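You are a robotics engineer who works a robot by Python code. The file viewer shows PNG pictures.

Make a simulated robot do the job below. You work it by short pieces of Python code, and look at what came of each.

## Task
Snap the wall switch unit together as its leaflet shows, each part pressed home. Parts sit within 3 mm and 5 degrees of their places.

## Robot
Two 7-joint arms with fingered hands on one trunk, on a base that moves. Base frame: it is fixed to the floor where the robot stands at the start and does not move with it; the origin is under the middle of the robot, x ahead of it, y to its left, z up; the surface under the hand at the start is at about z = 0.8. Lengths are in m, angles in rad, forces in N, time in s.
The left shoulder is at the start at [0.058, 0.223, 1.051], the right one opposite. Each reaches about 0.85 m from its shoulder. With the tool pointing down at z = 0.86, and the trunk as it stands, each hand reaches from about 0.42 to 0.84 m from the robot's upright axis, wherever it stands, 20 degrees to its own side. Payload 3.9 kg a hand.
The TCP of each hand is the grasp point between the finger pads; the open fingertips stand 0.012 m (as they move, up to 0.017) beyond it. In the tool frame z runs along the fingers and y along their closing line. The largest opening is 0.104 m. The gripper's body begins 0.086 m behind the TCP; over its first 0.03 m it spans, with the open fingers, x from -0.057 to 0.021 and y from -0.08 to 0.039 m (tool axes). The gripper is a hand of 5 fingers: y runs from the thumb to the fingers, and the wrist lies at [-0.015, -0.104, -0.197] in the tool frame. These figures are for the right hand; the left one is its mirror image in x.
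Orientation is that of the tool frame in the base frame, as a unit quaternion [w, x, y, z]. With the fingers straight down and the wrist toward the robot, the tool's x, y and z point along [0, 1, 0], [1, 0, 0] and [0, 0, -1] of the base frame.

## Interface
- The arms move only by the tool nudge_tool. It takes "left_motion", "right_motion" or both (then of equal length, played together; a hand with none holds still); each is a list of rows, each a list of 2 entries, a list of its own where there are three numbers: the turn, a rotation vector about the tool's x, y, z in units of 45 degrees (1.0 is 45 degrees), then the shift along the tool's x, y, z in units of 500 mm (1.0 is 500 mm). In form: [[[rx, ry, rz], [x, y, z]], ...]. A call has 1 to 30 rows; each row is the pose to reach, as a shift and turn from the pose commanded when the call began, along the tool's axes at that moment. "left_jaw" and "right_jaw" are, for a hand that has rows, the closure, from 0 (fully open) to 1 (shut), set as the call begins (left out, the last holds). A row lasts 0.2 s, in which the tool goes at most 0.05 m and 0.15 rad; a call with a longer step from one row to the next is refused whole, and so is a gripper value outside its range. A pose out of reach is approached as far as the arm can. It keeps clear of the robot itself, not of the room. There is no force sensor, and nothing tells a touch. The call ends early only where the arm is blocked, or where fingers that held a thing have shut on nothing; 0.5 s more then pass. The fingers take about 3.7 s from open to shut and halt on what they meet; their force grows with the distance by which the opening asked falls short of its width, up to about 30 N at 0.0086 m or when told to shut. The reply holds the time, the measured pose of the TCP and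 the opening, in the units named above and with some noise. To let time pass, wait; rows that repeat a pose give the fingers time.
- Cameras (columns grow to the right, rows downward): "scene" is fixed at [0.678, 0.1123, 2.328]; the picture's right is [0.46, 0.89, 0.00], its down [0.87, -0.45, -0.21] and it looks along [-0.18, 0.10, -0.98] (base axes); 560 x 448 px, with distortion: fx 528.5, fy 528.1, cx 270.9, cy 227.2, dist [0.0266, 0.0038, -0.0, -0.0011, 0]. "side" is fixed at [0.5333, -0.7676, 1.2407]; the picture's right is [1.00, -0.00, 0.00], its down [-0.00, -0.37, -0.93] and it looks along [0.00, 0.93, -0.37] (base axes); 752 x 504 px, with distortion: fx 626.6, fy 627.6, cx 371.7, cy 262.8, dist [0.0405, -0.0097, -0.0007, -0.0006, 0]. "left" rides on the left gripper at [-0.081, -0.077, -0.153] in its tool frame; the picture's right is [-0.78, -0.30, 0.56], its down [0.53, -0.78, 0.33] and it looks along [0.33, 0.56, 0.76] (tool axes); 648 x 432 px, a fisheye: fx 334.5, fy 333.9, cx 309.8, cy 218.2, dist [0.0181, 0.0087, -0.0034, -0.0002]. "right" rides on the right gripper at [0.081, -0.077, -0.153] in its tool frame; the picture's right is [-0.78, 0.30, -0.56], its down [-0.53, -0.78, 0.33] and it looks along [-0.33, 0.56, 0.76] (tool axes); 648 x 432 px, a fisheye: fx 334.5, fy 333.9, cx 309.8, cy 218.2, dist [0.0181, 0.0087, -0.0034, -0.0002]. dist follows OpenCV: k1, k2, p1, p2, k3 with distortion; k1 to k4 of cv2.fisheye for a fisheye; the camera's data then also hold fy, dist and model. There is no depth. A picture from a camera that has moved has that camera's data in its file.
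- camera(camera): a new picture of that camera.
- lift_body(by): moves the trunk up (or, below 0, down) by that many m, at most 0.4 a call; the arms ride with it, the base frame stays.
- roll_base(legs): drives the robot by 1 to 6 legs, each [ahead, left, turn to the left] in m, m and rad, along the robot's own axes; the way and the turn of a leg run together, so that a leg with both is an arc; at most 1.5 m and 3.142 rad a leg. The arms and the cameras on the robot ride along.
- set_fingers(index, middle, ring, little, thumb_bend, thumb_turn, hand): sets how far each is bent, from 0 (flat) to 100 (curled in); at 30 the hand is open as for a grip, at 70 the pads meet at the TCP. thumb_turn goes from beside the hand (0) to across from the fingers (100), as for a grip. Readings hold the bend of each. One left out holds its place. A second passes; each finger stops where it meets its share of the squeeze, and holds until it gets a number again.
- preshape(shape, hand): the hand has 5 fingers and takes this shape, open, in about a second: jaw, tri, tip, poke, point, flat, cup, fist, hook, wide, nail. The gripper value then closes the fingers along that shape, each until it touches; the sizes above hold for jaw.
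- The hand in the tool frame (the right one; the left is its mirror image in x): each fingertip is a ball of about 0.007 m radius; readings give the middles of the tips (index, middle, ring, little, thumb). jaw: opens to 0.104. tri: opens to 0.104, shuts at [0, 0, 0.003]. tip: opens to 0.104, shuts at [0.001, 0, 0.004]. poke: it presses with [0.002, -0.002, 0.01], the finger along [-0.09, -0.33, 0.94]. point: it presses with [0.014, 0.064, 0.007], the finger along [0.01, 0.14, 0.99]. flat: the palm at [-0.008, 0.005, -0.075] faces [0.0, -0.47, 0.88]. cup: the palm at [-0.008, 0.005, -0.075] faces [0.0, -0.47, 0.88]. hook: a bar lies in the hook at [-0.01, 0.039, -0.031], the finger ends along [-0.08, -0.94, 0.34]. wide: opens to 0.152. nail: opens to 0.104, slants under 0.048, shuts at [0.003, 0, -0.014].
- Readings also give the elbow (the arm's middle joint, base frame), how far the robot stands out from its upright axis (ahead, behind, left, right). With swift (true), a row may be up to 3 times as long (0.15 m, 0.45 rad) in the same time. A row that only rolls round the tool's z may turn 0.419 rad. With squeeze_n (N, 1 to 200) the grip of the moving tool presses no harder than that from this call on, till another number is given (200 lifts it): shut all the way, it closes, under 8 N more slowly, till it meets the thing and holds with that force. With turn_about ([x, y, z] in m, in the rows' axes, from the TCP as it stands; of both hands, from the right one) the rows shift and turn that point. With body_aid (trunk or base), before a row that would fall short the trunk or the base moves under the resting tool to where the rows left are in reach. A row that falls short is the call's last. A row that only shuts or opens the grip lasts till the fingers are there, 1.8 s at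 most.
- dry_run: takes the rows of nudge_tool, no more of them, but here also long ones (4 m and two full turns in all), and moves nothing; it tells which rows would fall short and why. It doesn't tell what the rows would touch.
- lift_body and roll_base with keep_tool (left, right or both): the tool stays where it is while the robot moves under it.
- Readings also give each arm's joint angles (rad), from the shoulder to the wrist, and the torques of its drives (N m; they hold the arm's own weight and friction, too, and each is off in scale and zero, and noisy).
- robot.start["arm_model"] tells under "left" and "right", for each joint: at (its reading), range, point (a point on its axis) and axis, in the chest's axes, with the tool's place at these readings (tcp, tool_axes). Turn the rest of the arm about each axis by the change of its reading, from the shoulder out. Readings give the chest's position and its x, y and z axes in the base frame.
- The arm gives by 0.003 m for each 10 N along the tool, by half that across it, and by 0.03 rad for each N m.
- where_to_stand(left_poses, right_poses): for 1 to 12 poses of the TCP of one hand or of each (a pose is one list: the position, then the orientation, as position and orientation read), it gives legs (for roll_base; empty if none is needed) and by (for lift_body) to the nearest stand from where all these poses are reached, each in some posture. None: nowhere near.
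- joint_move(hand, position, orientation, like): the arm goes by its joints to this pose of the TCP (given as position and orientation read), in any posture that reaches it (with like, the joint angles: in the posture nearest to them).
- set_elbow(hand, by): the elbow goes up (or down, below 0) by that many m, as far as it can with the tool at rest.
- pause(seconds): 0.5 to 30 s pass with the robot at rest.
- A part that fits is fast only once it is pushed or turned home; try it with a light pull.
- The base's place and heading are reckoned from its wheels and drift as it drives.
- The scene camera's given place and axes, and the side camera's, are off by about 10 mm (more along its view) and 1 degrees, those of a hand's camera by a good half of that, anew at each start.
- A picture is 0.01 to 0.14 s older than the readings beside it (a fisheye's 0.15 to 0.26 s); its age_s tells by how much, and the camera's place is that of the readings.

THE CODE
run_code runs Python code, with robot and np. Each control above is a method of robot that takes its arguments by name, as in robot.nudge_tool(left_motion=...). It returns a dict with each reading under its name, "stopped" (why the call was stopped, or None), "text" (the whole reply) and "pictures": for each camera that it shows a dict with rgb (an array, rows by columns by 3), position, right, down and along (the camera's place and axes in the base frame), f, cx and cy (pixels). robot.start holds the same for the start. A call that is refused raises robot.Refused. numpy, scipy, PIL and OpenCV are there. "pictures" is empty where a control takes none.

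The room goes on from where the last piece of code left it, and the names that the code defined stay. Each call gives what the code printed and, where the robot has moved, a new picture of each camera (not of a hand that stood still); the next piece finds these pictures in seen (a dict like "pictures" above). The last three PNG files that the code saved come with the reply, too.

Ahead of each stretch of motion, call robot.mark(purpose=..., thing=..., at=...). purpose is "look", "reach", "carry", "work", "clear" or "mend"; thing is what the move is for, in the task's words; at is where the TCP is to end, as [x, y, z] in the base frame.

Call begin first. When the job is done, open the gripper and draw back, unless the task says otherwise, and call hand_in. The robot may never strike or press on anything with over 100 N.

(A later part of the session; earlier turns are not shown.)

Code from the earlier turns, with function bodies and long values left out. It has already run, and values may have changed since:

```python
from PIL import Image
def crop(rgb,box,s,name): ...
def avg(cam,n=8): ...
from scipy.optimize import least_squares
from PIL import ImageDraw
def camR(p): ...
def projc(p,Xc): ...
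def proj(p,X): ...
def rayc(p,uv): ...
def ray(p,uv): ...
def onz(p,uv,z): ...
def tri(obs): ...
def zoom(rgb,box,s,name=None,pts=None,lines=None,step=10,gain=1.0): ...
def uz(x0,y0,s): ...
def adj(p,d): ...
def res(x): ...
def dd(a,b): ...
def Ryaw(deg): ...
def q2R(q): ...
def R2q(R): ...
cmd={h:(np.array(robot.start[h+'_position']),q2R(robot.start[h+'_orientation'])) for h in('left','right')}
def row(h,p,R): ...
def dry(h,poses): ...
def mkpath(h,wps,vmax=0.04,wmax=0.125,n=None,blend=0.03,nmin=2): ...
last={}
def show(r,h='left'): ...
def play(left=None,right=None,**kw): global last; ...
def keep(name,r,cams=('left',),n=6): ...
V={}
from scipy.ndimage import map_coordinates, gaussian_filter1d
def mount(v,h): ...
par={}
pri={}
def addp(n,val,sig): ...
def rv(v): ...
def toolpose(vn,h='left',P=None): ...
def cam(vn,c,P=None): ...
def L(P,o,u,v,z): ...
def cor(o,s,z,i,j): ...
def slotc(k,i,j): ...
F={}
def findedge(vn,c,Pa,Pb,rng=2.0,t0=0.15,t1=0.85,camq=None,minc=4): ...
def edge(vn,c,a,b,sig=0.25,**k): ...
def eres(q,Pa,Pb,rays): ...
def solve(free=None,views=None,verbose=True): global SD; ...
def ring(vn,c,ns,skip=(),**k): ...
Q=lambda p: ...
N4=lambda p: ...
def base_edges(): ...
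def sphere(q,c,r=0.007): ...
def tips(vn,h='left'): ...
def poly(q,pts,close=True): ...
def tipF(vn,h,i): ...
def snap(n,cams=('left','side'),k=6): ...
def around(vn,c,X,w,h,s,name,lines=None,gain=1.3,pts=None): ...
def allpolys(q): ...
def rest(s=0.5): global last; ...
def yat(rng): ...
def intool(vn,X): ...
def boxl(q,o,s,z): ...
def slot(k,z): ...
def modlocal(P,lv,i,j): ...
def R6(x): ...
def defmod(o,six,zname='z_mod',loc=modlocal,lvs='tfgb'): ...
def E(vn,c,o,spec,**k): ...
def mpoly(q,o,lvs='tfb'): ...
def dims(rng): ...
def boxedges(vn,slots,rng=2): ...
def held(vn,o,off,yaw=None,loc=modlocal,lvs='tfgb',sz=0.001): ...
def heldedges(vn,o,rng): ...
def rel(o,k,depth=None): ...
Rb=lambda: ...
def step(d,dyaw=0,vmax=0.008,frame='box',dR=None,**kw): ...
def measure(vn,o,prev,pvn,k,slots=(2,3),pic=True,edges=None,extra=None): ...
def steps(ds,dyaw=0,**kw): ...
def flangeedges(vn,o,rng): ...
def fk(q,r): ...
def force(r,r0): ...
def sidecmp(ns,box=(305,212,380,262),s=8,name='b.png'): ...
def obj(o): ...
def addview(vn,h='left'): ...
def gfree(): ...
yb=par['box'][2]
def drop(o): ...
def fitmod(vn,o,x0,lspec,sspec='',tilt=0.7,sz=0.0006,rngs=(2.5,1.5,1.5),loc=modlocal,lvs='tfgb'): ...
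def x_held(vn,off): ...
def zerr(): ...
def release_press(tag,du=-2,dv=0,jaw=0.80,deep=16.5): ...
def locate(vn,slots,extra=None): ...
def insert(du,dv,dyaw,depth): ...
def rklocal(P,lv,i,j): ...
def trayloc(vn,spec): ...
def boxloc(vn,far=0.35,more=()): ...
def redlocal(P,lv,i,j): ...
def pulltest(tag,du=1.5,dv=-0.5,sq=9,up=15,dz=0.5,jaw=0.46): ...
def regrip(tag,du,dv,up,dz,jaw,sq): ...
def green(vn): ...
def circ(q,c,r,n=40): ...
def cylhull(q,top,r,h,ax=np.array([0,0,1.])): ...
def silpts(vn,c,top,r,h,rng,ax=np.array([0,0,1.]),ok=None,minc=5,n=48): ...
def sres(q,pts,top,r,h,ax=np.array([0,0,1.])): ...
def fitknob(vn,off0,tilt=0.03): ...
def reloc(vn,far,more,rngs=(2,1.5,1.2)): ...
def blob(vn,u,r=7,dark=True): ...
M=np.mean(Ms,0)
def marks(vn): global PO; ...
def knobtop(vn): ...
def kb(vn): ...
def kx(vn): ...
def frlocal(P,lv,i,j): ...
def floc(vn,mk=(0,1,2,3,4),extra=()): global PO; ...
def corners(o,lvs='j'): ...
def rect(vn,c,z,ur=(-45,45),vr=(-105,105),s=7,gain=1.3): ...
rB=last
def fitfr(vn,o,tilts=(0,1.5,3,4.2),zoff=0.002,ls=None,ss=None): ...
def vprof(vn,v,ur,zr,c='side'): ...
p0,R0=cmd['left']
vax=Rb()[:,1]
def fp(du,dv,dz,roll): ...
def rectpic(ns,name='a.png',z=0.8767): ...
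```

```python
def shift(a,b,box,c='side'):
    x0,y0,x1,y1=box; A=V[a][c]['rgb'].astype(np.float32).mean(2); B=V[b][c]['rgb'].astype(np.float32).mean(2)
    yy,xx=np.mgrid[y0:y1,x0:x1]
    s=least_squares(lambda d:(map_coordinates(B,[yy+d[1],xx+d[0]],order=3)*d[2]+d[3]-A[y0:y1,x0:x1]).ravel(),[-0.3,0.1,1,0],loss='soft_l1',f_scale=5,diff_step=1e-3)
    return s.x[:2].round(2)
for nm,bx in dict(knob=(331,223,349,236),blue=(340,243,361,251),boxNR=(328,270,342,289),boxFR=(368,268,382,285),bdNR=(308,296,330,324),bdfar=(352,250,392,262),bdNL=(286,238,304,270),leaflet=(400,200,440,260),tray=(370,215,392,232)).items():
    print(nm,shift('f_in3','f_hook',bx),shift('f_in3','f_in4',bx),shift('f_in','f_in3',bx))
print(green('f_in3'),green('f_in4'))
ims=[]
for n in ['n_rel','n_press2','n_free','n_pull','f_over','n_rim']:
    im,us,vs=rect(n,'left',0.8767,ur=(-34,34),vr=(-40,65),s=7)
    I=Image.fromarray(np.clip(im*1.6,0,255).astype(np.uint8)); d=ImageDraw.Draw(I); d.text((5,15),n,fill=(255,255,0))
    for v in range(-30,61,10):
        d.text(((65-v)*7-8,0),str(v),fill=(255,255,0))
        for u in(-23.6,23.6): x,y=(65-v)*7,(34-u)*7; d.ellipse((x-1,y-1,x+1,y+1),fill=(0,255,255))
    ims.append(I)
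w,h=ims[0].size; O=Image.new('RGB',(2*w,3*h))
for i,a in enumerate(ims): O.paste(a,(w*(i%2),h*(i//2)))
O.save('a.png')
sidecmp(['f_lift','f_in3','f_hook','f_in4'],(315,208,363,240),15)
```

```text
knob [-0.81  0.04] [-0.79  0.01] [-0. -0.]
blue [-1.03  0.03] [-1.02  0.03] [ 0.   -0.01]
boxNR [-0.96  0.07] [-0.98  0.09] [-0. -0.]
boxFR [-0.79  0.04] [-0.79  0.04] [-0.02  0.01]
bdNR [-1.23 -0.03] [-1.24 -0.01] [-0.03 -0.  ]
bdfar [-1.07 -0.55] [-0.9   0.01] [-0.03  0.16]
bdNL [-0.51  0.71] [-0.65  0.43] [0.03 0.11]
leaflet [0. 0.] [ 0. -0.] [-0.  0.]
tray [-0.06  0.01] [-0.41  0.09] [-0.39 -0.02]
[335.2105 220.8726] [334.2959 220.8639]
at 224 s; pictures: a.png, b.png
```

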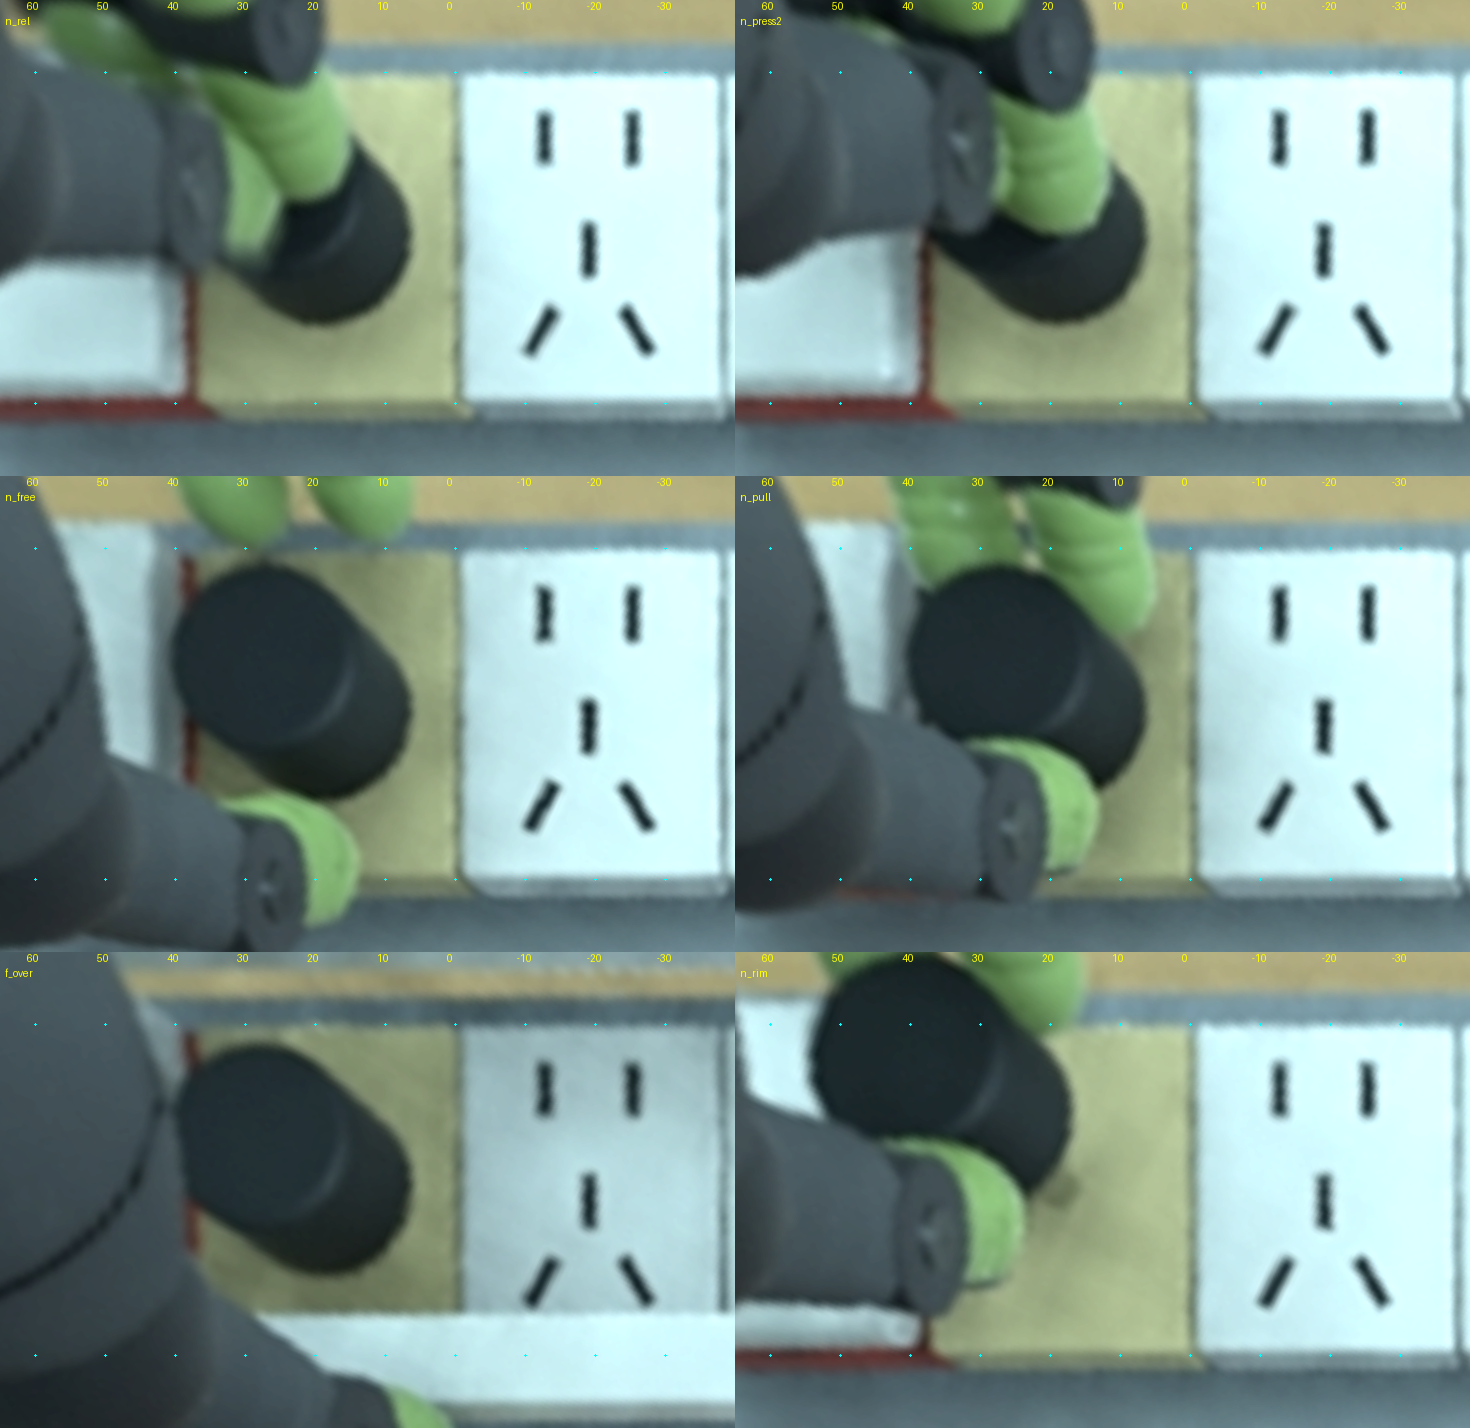

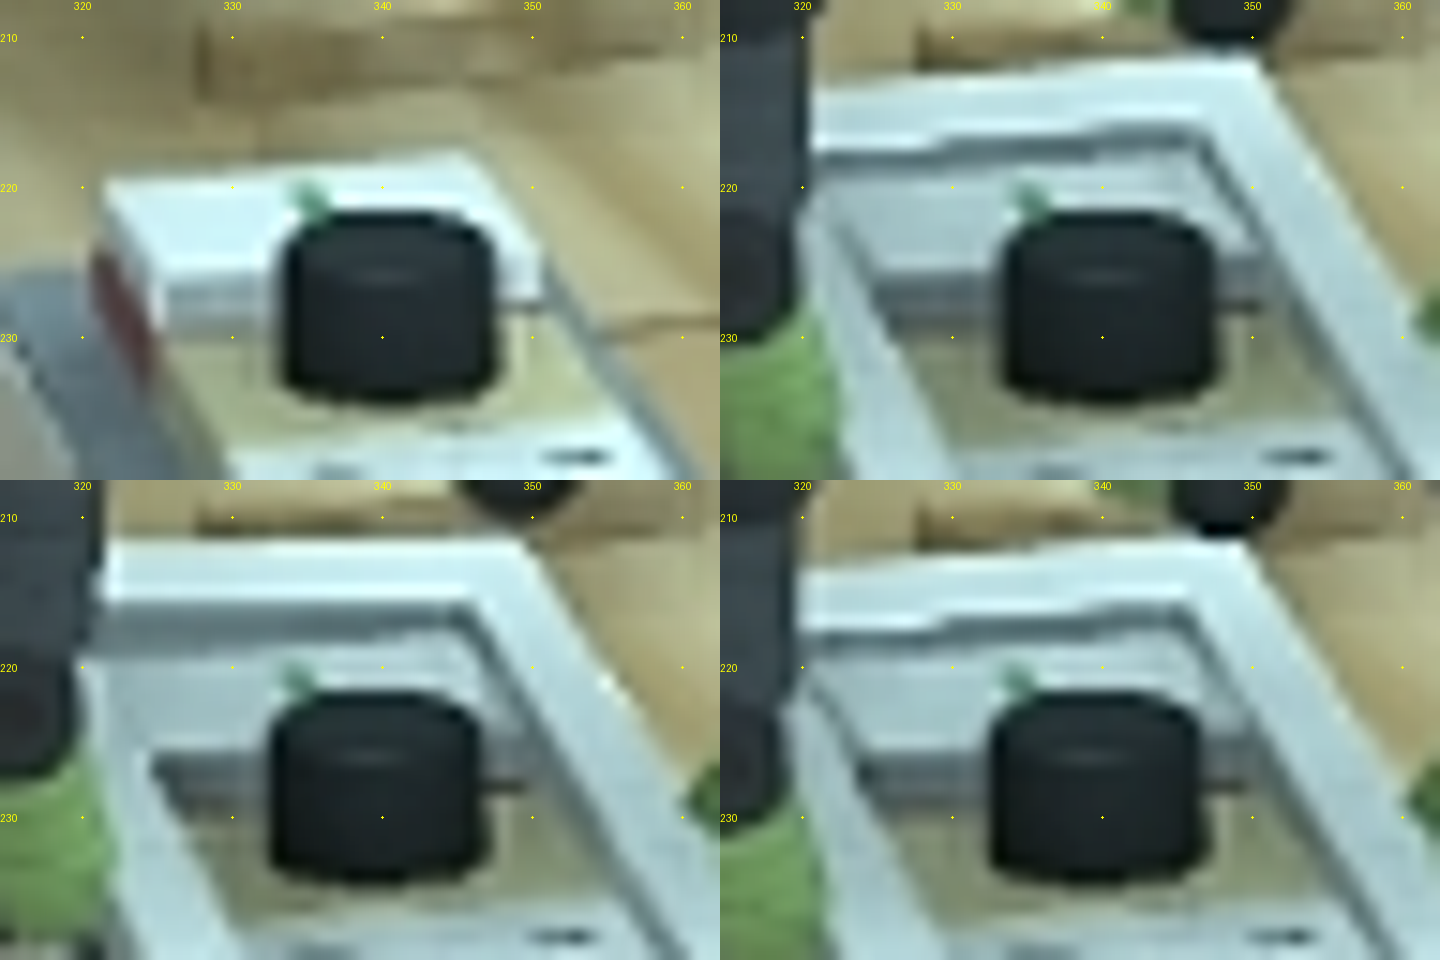

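```python
dB=Rb()@np.array([-0.00155,0,0])
par['box'][:2]+=dB[:2]; pri['box']=(par['box'].copy(),pri['box'][1])
for o in('ys','rs','ss','bs'): par[o][:3]+=dB
m0=F['mk0'](par).copy(); M+=dB; print('marks moved',(F['mk0'](par)-m0)*1000)
p0,R0=cmd['left']
def fp(du,dv,dz,roll,yaw=0): return (p0+Rb()@np.array([du,dv,dz])/1000, rv(vax*np.radians(roll))@rv([0,0,np.radians(yaw)])@R0)
play([fp(0,0,4.5,-1.5,-0.4),fp(0.3,0,6.0,-3,-0.8),fp(0.8,0,6.0,-3,-0.8),fp(0.9,0,3.8,-2.2,-0.8),fp(1.0,0,1.2,-0.8,-0.8),fp(1.1,0,-1.0,0,-0.8)]); rest(); print('F',force(last,rB).round(1),'zerr',zerr())
snap('f_in5'); floc('f_in5')
for n in['f_in4','f_in5']: vprof(n,-95.55,(-28,-8),(-8,20)); vprof(n,-95.55,(8,28),(-8,20)); vprof(n,76.6,(-18,0),(6,34)); vprof(n,76.6,(0,18),(6,34))
rectpic(['f_in5']); sidecmp(['f_in4','f_in5'],(300,195,390,285),8)
```

```text
marks moved [-1.4947 -0.4102  0.    ]
t 225.4 stopped None pos [0.4771 0.2265 0.8789] err mm [-0.4 -0.2  2.6] rot err deg [-0.5   0.1   0.12] w 0.0659
 tips [[-0.0093, 0.0404, 0.004], [0.009, 0.0414, 0.0033], [0.0254, -0.0038, -0.0662], [0.0369, -0.0063, -0.0708], [-0.0014, -0.041, 0.0022]] bend [44.0, 44.0, 100.0, 100.0, 45.0, 99.0]
 q [2.292, 0.937, -2.128, 2.234, 1.087, -1.288, 1.637] tau [9.39, -3.97, 5.18, -1.31, -0.21, 0.21, -0.02] elbow [0.2395, 0.4772, 1.1539] base [0.0003, 0.0012, 0.002] chest [0.0195, 0.0005, 1.0575]
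t 225.9 stopped None pos [0.4772 0.2263 0.8787] err mm [-0.3 -0.4  2.4] rot err deg [-0.5   0.1   0.12] w 0.0659
 tips [[-0.0093, 0.0404, 0.004], [0.009, 0.0414, 0.0033], [0.0254, -0.0038, -0.0662], [0.0369, -0.0063, -0.0708], [-0.0014, -0.041, 0.0022]] bend [44.0, 44.0, 100.0, 100.0, 45.0, 99.0]
 q [2.292, 0.937, -2.128, 2.234, 1.087, -1.286, 1.637] tau [10.05, -3.95, 5.33, -1.67, -0.2, 0.17, -0.04] elbow [0.2413, 0.4775, 1.1533] base [0.0003, 0.0012, 0.002] chest [0.0181, -0.0, 1.0578]
F [-1.2  0.2  4.1] zerr 2.3999999999999577
f_in5 settled [0.4778 0.2267 0.8788] err [0.3 0.  2.5] [-0.48  0.09  0.13]
cost 16.1
cost 30.0
cost 29.8
f_in5 tool [0.4767 0.2271 0.8774] err box frame [-0.7  0.5  1.1] [-0.13 -0.06 -0.02]
f_in4 v -95.55 [(-5.0, 3.1), (-2.6, -33.0), (0.9, 21.9), (7.7, 9.0), (17.0, -4.1)]
f_in4 v -95.55 [(-2.6, -22.3), (0.9, 25.6), (8.0, 12.7), (10.3, -5.6)]
f_in4 v 76.6 [(16.6, -18.1), (20.4, 33.9), (23.0, -3.2), (28.8, -32.9), (32.2, 4.1)]
f_in4 v 76.6 [(10.5, 40.2), (13.8, 3.9), (16.7, -25.4), (20.6, 34.9), (28.9, -32.9), (33.1, 8.7)]
f_in5 v -95.55 [(-2.6, -33.7), (1.3, 23.4), (8.0, 7.4), (10.7, -3.7), (16.5, -14.6), (18.7, 12.3)]
f_in5 v -95.55 [(-2.6, -21.6), (1.3, 26.1), (8.5, 13.8), (10.6, -7.1), (16.6, -3.7), (18.5, 5.1)]
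f_in5 v 76.6 [(9.5, 3.3), (17.3, -18.8), (25.0, -3.7), (33.0, 4.9)]
f_in5 v 76.6 [(10.5, 42.2), (14.4, 4.2), (17.1, -20.3), (24.8, -10.5)]
at 226 s; pictures: scene, left, side, a.png, b.png
```

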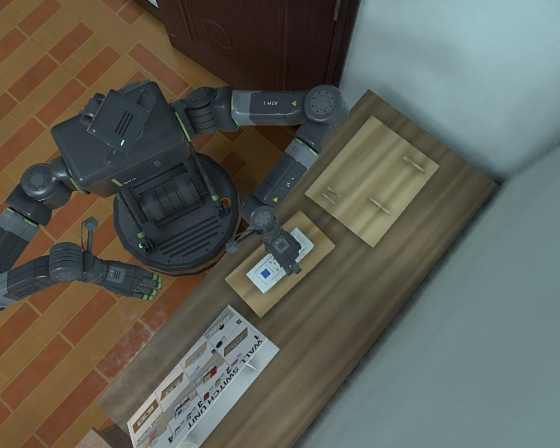

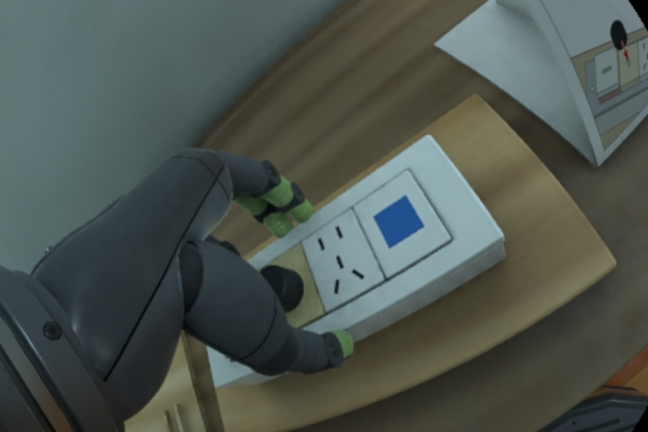

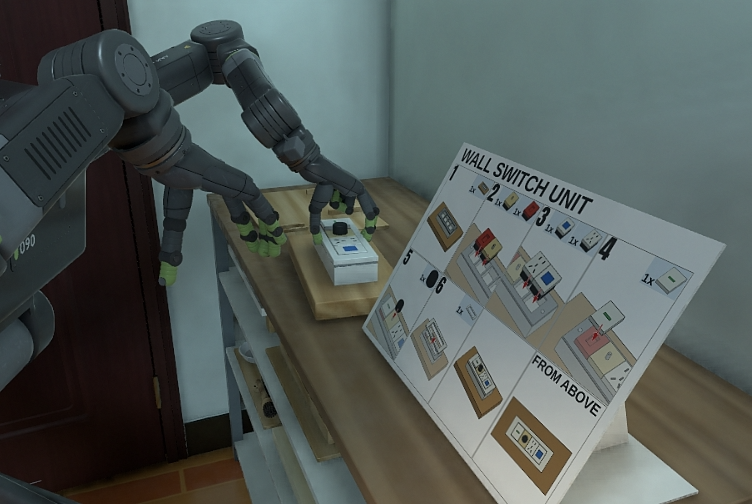

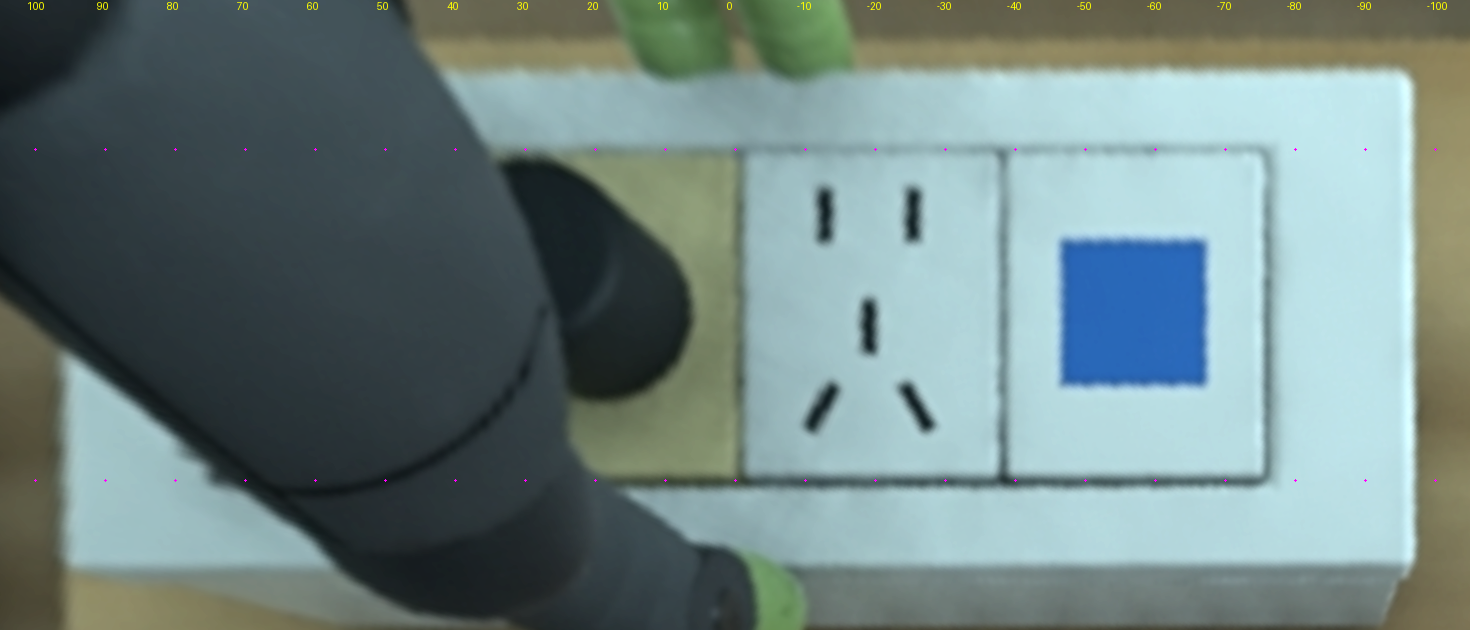

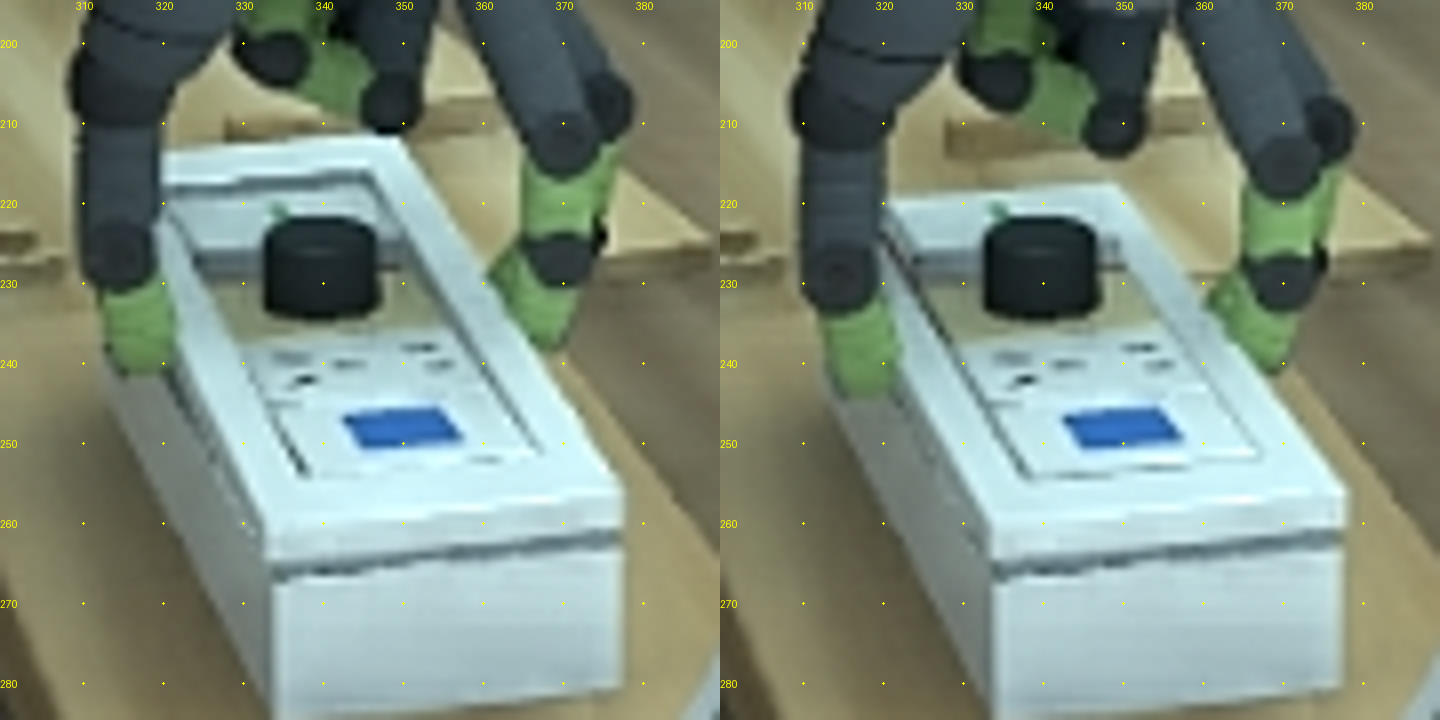

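```python
C=slot(1.5,0.8915); robot.mark(purpose='work',thing='cover frame',at=[float(C[0]),float(C[1]),0.8865])
p,R=cmd['left']; Rz=Ryaw(yb); print(p,C)
play([(p+[0,0,0.001],R),(p+[0,0,0.0015],R),(p+[0,0,0.007],R),(np.array([(p[0]+C[0])/2,(p[1]+C[1])/2,0.8915]),Rz)],left_jaw=0.25)
play([(C+Rb()@np.array([0.0002,0,0]),Rz)],left_jaw=0.555,squeeze_n=200); rest(); rP=last
snap('f_rel'); floc('f_rel')
def tipsrel(vn,r):
    p,R=toolpose(vn)
    for i in(0,1,4): print('tip',i,(Rb().T@(p+R@np.array(r['left_fingertips'][i])-slot(1.5,0.8672))*1000).round(1))
tipsrel('f_rel',last)
def ends(n): vprof(n,-95.55,(-28,28),(-8,14))
ends('f_in5'); ends('f_rel')
rectpic(['f_rel']); sidecmp(['f_in5','f_rel'],(300,195,390,285),8)
```

```text
[0.4775 0.2267 0.8763] [0.476  0.2266 0.8915]
t 227.1 stopped None pos [0.4769 0.2266 0.893 ] err mm [ 0.1 -0.1  1.5] rot err deg [-0.43  0.19  0.14] w 0.0778
 tips [[-0.009, 0.0463, 0.0033], [0.0088, 0.0458, 0.0041], [0.0255, -0.0063, -0.0591], [0.0364, -0.0079, -0.065], [0.0, -0.0475, 0.0032]] bend [40.0, 40.0, 97.0, 98.0, 40.0, 99.0]
 q [2.318, 0.941, -2.105, 2.231, 1.133, -1.306, 1.609] tau [12.2, -2.92, 6.61, -2.55, -0.68, 0.07, -0.04] elbow [0.2333, 0.4779, 1.1562] base [0.0003, 0.0012, 0.002] chest [0.0184, -0.0, 1.0577]
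t 228.6 stopped None pos [0.4768 0.227  0.8932] err mm [0.6 0.3 1.7] rot err deg [-0.43  0.19  0.14] w 0.045
 tips [[-0.0076, 0.0293, 0.0042], [0.0088, 0.0296, 0.0038], [0.0248, -0.0071, -0.0543], [0.0371, -0.008, -0.0626], [0.0, -0.0309, 0.0029]] bend [53.0, 53.0, 95.0, 96.0, 54.0, 100.0]
 q [2.318, 0.942, -2.105, 2.231, 1.133, -1.306, 1.609] tau [11.52, -3.61, 6.59, -2.58, -0.79, 0.15, -0.02] elbow [0.2333, 0.4779, 1.1562] base [0.0003, 0.0012, 0.002] chest [0.0184, 0.0001, 1.0578]
t 229.1 stopped None pos [0.4768 0.227  0.8932] err mm [0.6 0.3 1.7] rot err deg [-0.43  0.19  0.14] w 0.0447
 tips [[-0.0085, 0.0305, 0.0048], [0.0088, 0.0296, 0.0038], [0.0248, -0.0071, -0.0543], [0.0371, -0.008, -0.0626], [0.0, -0.0309, 0.0029]] bend [53.0, 53.0, 95.0, 96.0, 53.0, 100.0]
 q [2.318, 0.942, -2.105, 2.231, 1.133, -1.306, 1.609] tau [11.7, -3.67, 6.64, -2.62, -0.78, 0.16, 0.0] elbow [0.2333, 0.4779, 1.1562] base [0.0003, 0.0012, 0.002] chest [0.0184, 0.0001, 1.0578]
f_rel settled [0.4763 0.2266 0.8933] err [ 0.2 -0.   1.8] [-0.4   0.11  0.13]
cost 12.5
cost 27.6
cost 28.2
f_rel tool [0.4759 0.2268 0.8915] err box frame [-0.2  0.3  0. ] [-0.12  0.07 -0.01]
tip 0 [30.5 -8.3 19.8]
tip 1 [29.6  9.  20.8]
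tip 4 [-30.9   0.3  21.2]
f_in5 v -95.55 [(-2.5, -25.6), (1.3, 26.2), (8.3, 10.0), (10.6, -5.2)]
f_rel v -95.55 [(-2.6, -23.2), (-0.0, -16.0), (2.3, 45.2), (9.2, 8.1), (11.6, -5.2)]
at 229 s; pictures: scene, left, side, a.png, b.png
```

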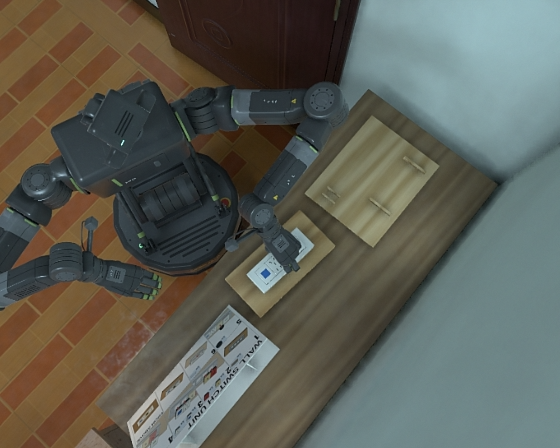

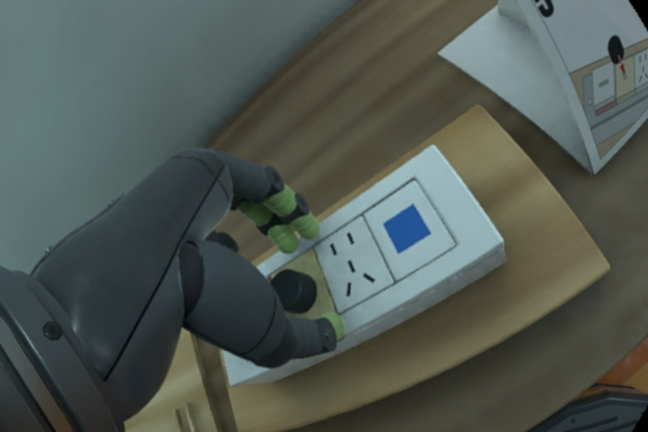

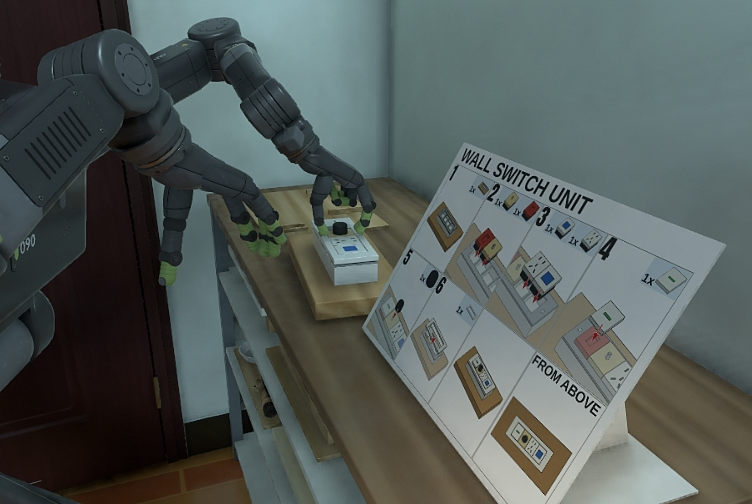

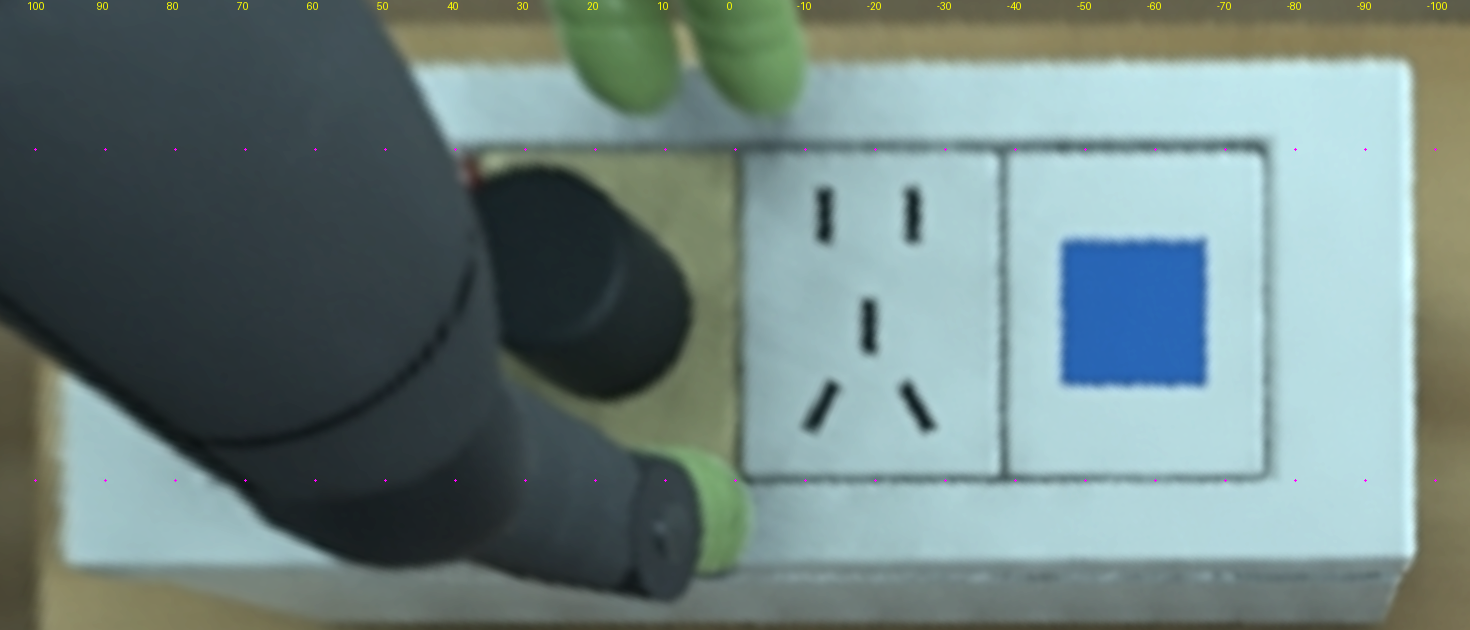

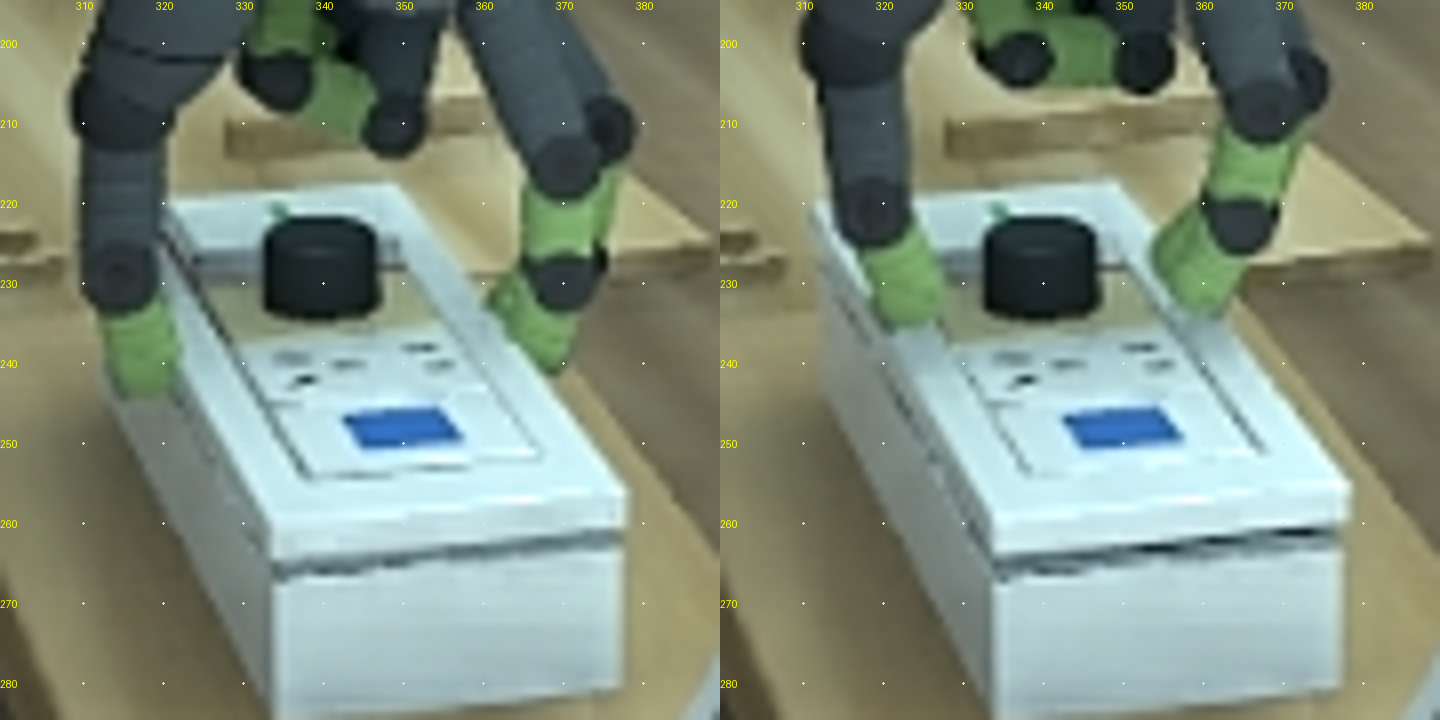

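```python
steps([[0.2,0,-4],[0.3,0,-8],[0.3,0,-12],[0.3,0,-16],[0.3,0,-18.5]]); rest(); print('F',force(last,rP).round(1),'zerr',zerr())
snap('f_press'); floc('f_press'); tipsrel('f_press',last)
ends('f_in5'); ends('f_rel'); ends('f_press')
rectpic(['f_press']); sidecmp(['f_rel','f_press'],(300,195,390,285),8)
```

```text
t 230.6 stopped None pos [0.4766 0.2258 0.8867] err mm [ 0.1 -0.9 13.7] rot err deg [-0.32 -0.04  0.07] w 0.0475
 tips [[-0.0073, 0.0291, 0.0024], [0.0093, 0.0298, 0.0027], [0.0248, -0.0071, -0.0543], [0.0371, -0.008, -0.0626], [0.0003, -0.0317, 0.0014]] bend [53.0, 53.0, 95.0, 96.0, 50.0, 100.0]
 q [2.295, 0.941, -2.103, 2.222, 1.115, -1.295, 1.613] tau [2.48, -3.33, -0.56, -0.24, 0.85, 0.25, -0.12] elbow [0.2379, 0.4759, 1.1489] base [0.0003, 0.0012, 0.002] chest [0.0162, 0.0002, 1.0568]
t 231.1 stopped None pos [0.4766 0.2264 0.8884] err mm [ 0.1 -0.3 15.4] rot err deg [-0.57  0.    0.23] w 0.0453
 tips [[-0.0099, 0.0301, 0.0036], [0.0094, 0.0299, 0.0042], [0.0248, -0.0071, -0.0543], [0.0371, -0.008, -0.0626], [0.0011, -0.0309, 0.0032]] bend [52.0, 52.0, 95.0, 96.0, 52.0, 100.0]
 q [2.295, 0.941, -2.103, 2.227, 1.11, -1.297, 1.618] tau [2.13, -3.61, -0.84, -0.33, 0.98, 0.48, -0.11] elbow [0.2405, 0.4773, 1.1518] base [0.0003, 0.0012, 0.002] chest [0.0158, 0.0003, 1.0567]
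F [-3.1  1.6 23.9] zerr 15.39999999999997
f_press settled [0.4763 0.2254 0.8879] err [-0.2 -1.3 14.9] [-0.58 -0.07  0.18]
cost 12.0
cost 32.2
cost 31.5
f_press tool [0.476  0.2255 0.8867] err box frame [-0.8 -1.1 13.7] [-0.12 -0.01 -0.04]
tip 0 [ 29.9 -11.   16.3]
tip 1 [29.7  8.3 15.6]
tip 4 [-31.1   0.1  15.9]
f_in5 v -95.55 [(-2.5, -25.6), (1.3, 26.2), (8.3, 10.0), (10.6, -5.2)]
f_rel v -95.55 [(-2.6, -23.2), (-0.0, -16.0), (2.3, 45.2), (9.2, 8.1), (11.6, -5.2)]
f_press v -95.55 [(-2.5, -25.0), (0.9, 25.5), (7.9, 9.7), (10.3, -5.2)]
at 231 s; pictures: scene, left, side, a.png, b.png
```

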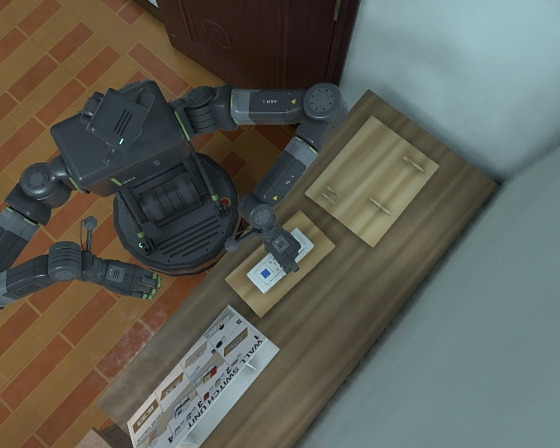

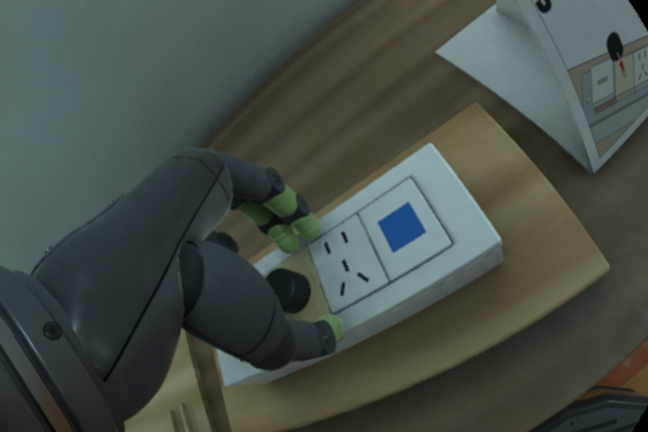

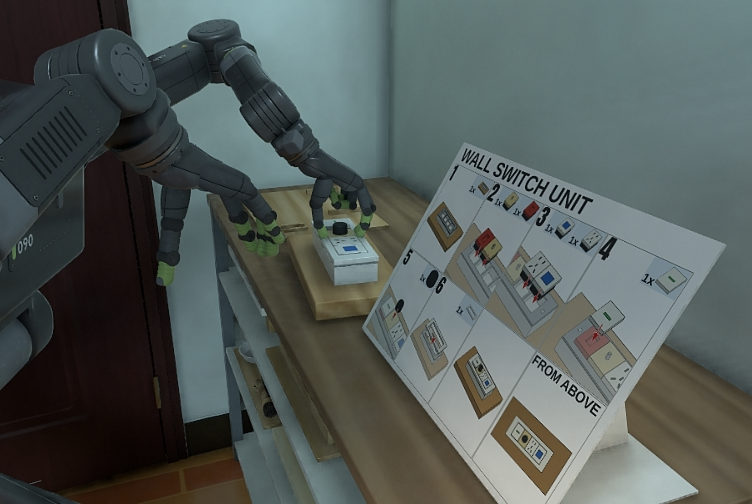

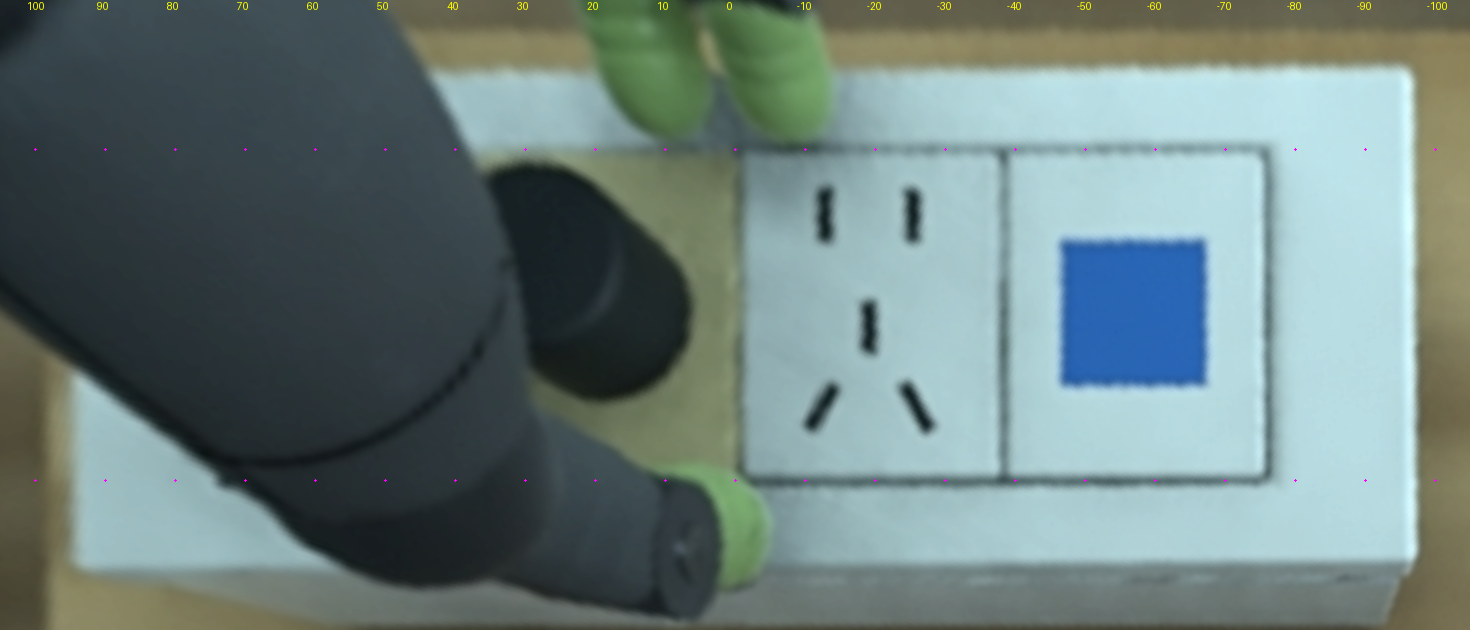

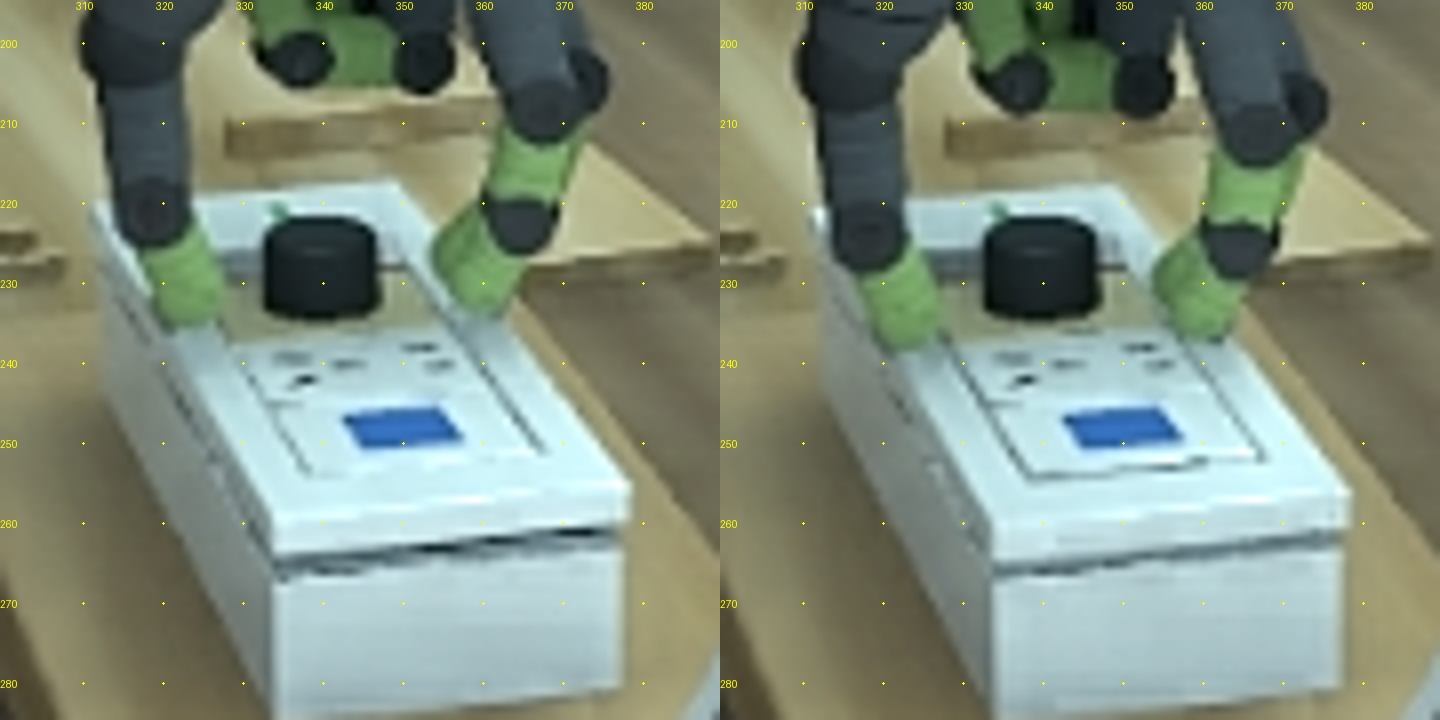

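```python
robot.mark(purpose='work',thing='cover frame',at=[float(C[0]),float(C[1]),0.878])
steps([[0,0,9],[0,0,18],[0,0,19]])
play([cmd['left']],left_jaw=0.23)
steps([[0,0.2,-5],[0,0.2,-11],[0,0.2,-14.3]]); rest(); print('F',force(last,rP).round(1),'zerr',zerr())
snap('f_free'); floc('f_free'); tipsrel('f_free',last)
ends('f_rel'); ends('f_press'); ends('f_free')
rectpic(['f_rel','f_free']); sidecmp(['f_press','f_free'],(300,195,390,285),8)
```

```text
t 232.1 stopped None pos [0.4751 0.2275 0.8957] err mm [-1.4  0.8  3.7] rot err deg [-0.18  0.14  0.07] w 0.0462
 tips [[-0.0086, 0.0304, 0.0042], [0.0087, 0.0314, 0.0029], [0.0248, -0.0071, -0.0543], [0.0371, -0.008, -0.0626], [-0.0007, -0.0315, 0.0029]] bend [52.0, 52.0, 95.0, 96.0, 53.0, 100.0]
 q [2.328, 0.939, -2.112, 2.231, 1.145, -1.302, 1.606] tau [11.73, -4.02, 6.67, -2.97, -0.71, 0.19, -0.05] elbow [0.2364, 0.4791, 1.1576] base [0.0003, 0.0012, 0.002] chest [0.0181, 0.0002, 1.0574]
t 232.9 stopped None pos [0.4753 0.2277 0.8955] err mm [-1.2  1.   3.5] rot err deg [-0.18  0.14  0.07] w 0.0824
 tips [[-0.0082, 0.0468, 0.0039], [0.0092, 0.0469, 0.0035], [0.0248, -0.0071, -0.0543], [0.0371, -0.008, -0.0626], [0.0003, -0.0482, 0.003]] bend [39.0, 39.0, 95.0, 96.0, 38.0, 99.0]
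 q [2.328, 0.939, -2.112, 2.229, 1.145, -1.302, 1.606] tau [11.33, -3.32, 6.64, -2.78, -0.76, 0.14, 0.01] elbow [0.2364, 0.4791, 1.1576] base [0.0003, 0.0012, 0.002] chest [0.0182, 0.0003, 1.0575]
t 233.9 stopped None pos [0.4755 0.2284 0.8794] err mm [-0.9  1.5  1.7] rot err deg [-0.18  0.14  0.07] w 0.0828
 tips [[-0.0082, 0.0468, 0.0039], [0.0092, 0.0469, 0.0035], [0.0248, -0.0071, -0.0543], [0.0371, -0.008, -0.0626], [0.0002, -0.0488, 0.003]] bend [39.0, 39.0, 95.0, 96.0, 38.0, 99.0]
 q [2.292, 0.939, -2.124, 2.232, 1.1, -1.29, 1.628] tau [11.48, -3.51, 6.71, -2.13, -0.82, 0.05, 0.01] elbow [0.2376, 0.4764, 1.1543] base [0.0003, 0.0012, 0.002] chest [0.0183, 0.0003, 1.0575]
t 234.4 stopped None pos [0.4755 0.2283 0.8794] err mm [-0.9  1.4  1.7] rot err deg [-0.18  0.14  0.07] w 0.0828
 tips [[-0.0082, 0.0468, 0.0039], [0.0092, 0.0469, 0.0035], [0.0248, -0.0071, -0.0543], [0.0371, -0.008, -0.0626], [0.0002, -0.0488, 0.003]] bend [39.0, 39.0, 95.0, 96.0, 38.0, 99.0]
 q [2.292, 0.939, -2.124, 2.232, 1.1, -1.29, 1.628] tau [11.88, -3.55, 6.66, -2.29, -0.76, 0.14, -0.01] elbow [0.2376, 0.4764, 1.1543] base [0.0003, 0.0012, 0.002] chest [0.0183, 0.0003, 1.0575]
F [ 0.7 -0.  -0.6] zerr 1.6999999999999238
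f_free settled [0.4758 0.2272 0.8793] err [-0.6  0.3  1.6] [-0.12  0.1   0.09]
cost 10.9
cost 20.4
cost 20.3
f_free tool [0.4754 0.2272 0.8789] err box frame [-0.9  0.5  1.2] [-0.15 -0.02 -0.01]
tip 0 [46.4 -7.6  8. ]
tip 1 [46.6  9.8  8.4]
tip 4 [-49.1   1.    8.6]
f_rel v -95.55 [(-2.6, -23.2), (-0.0, -16.0), (2.3, 45.2), (9.2, 8.1), (11.6, -5.2)]
f_press v -95.55 [(-2.5, -25.0), (0.9, 25.5), (7.9, 9.7), (10.3, -5.2)]
f_free v -95.55 [(-2.5, -25.5), (0.9, 25.9), (7.9, 9.0), (10.2, -5.4)]
at 234 s; pictures: scene, left, side, a.png, b.png
```

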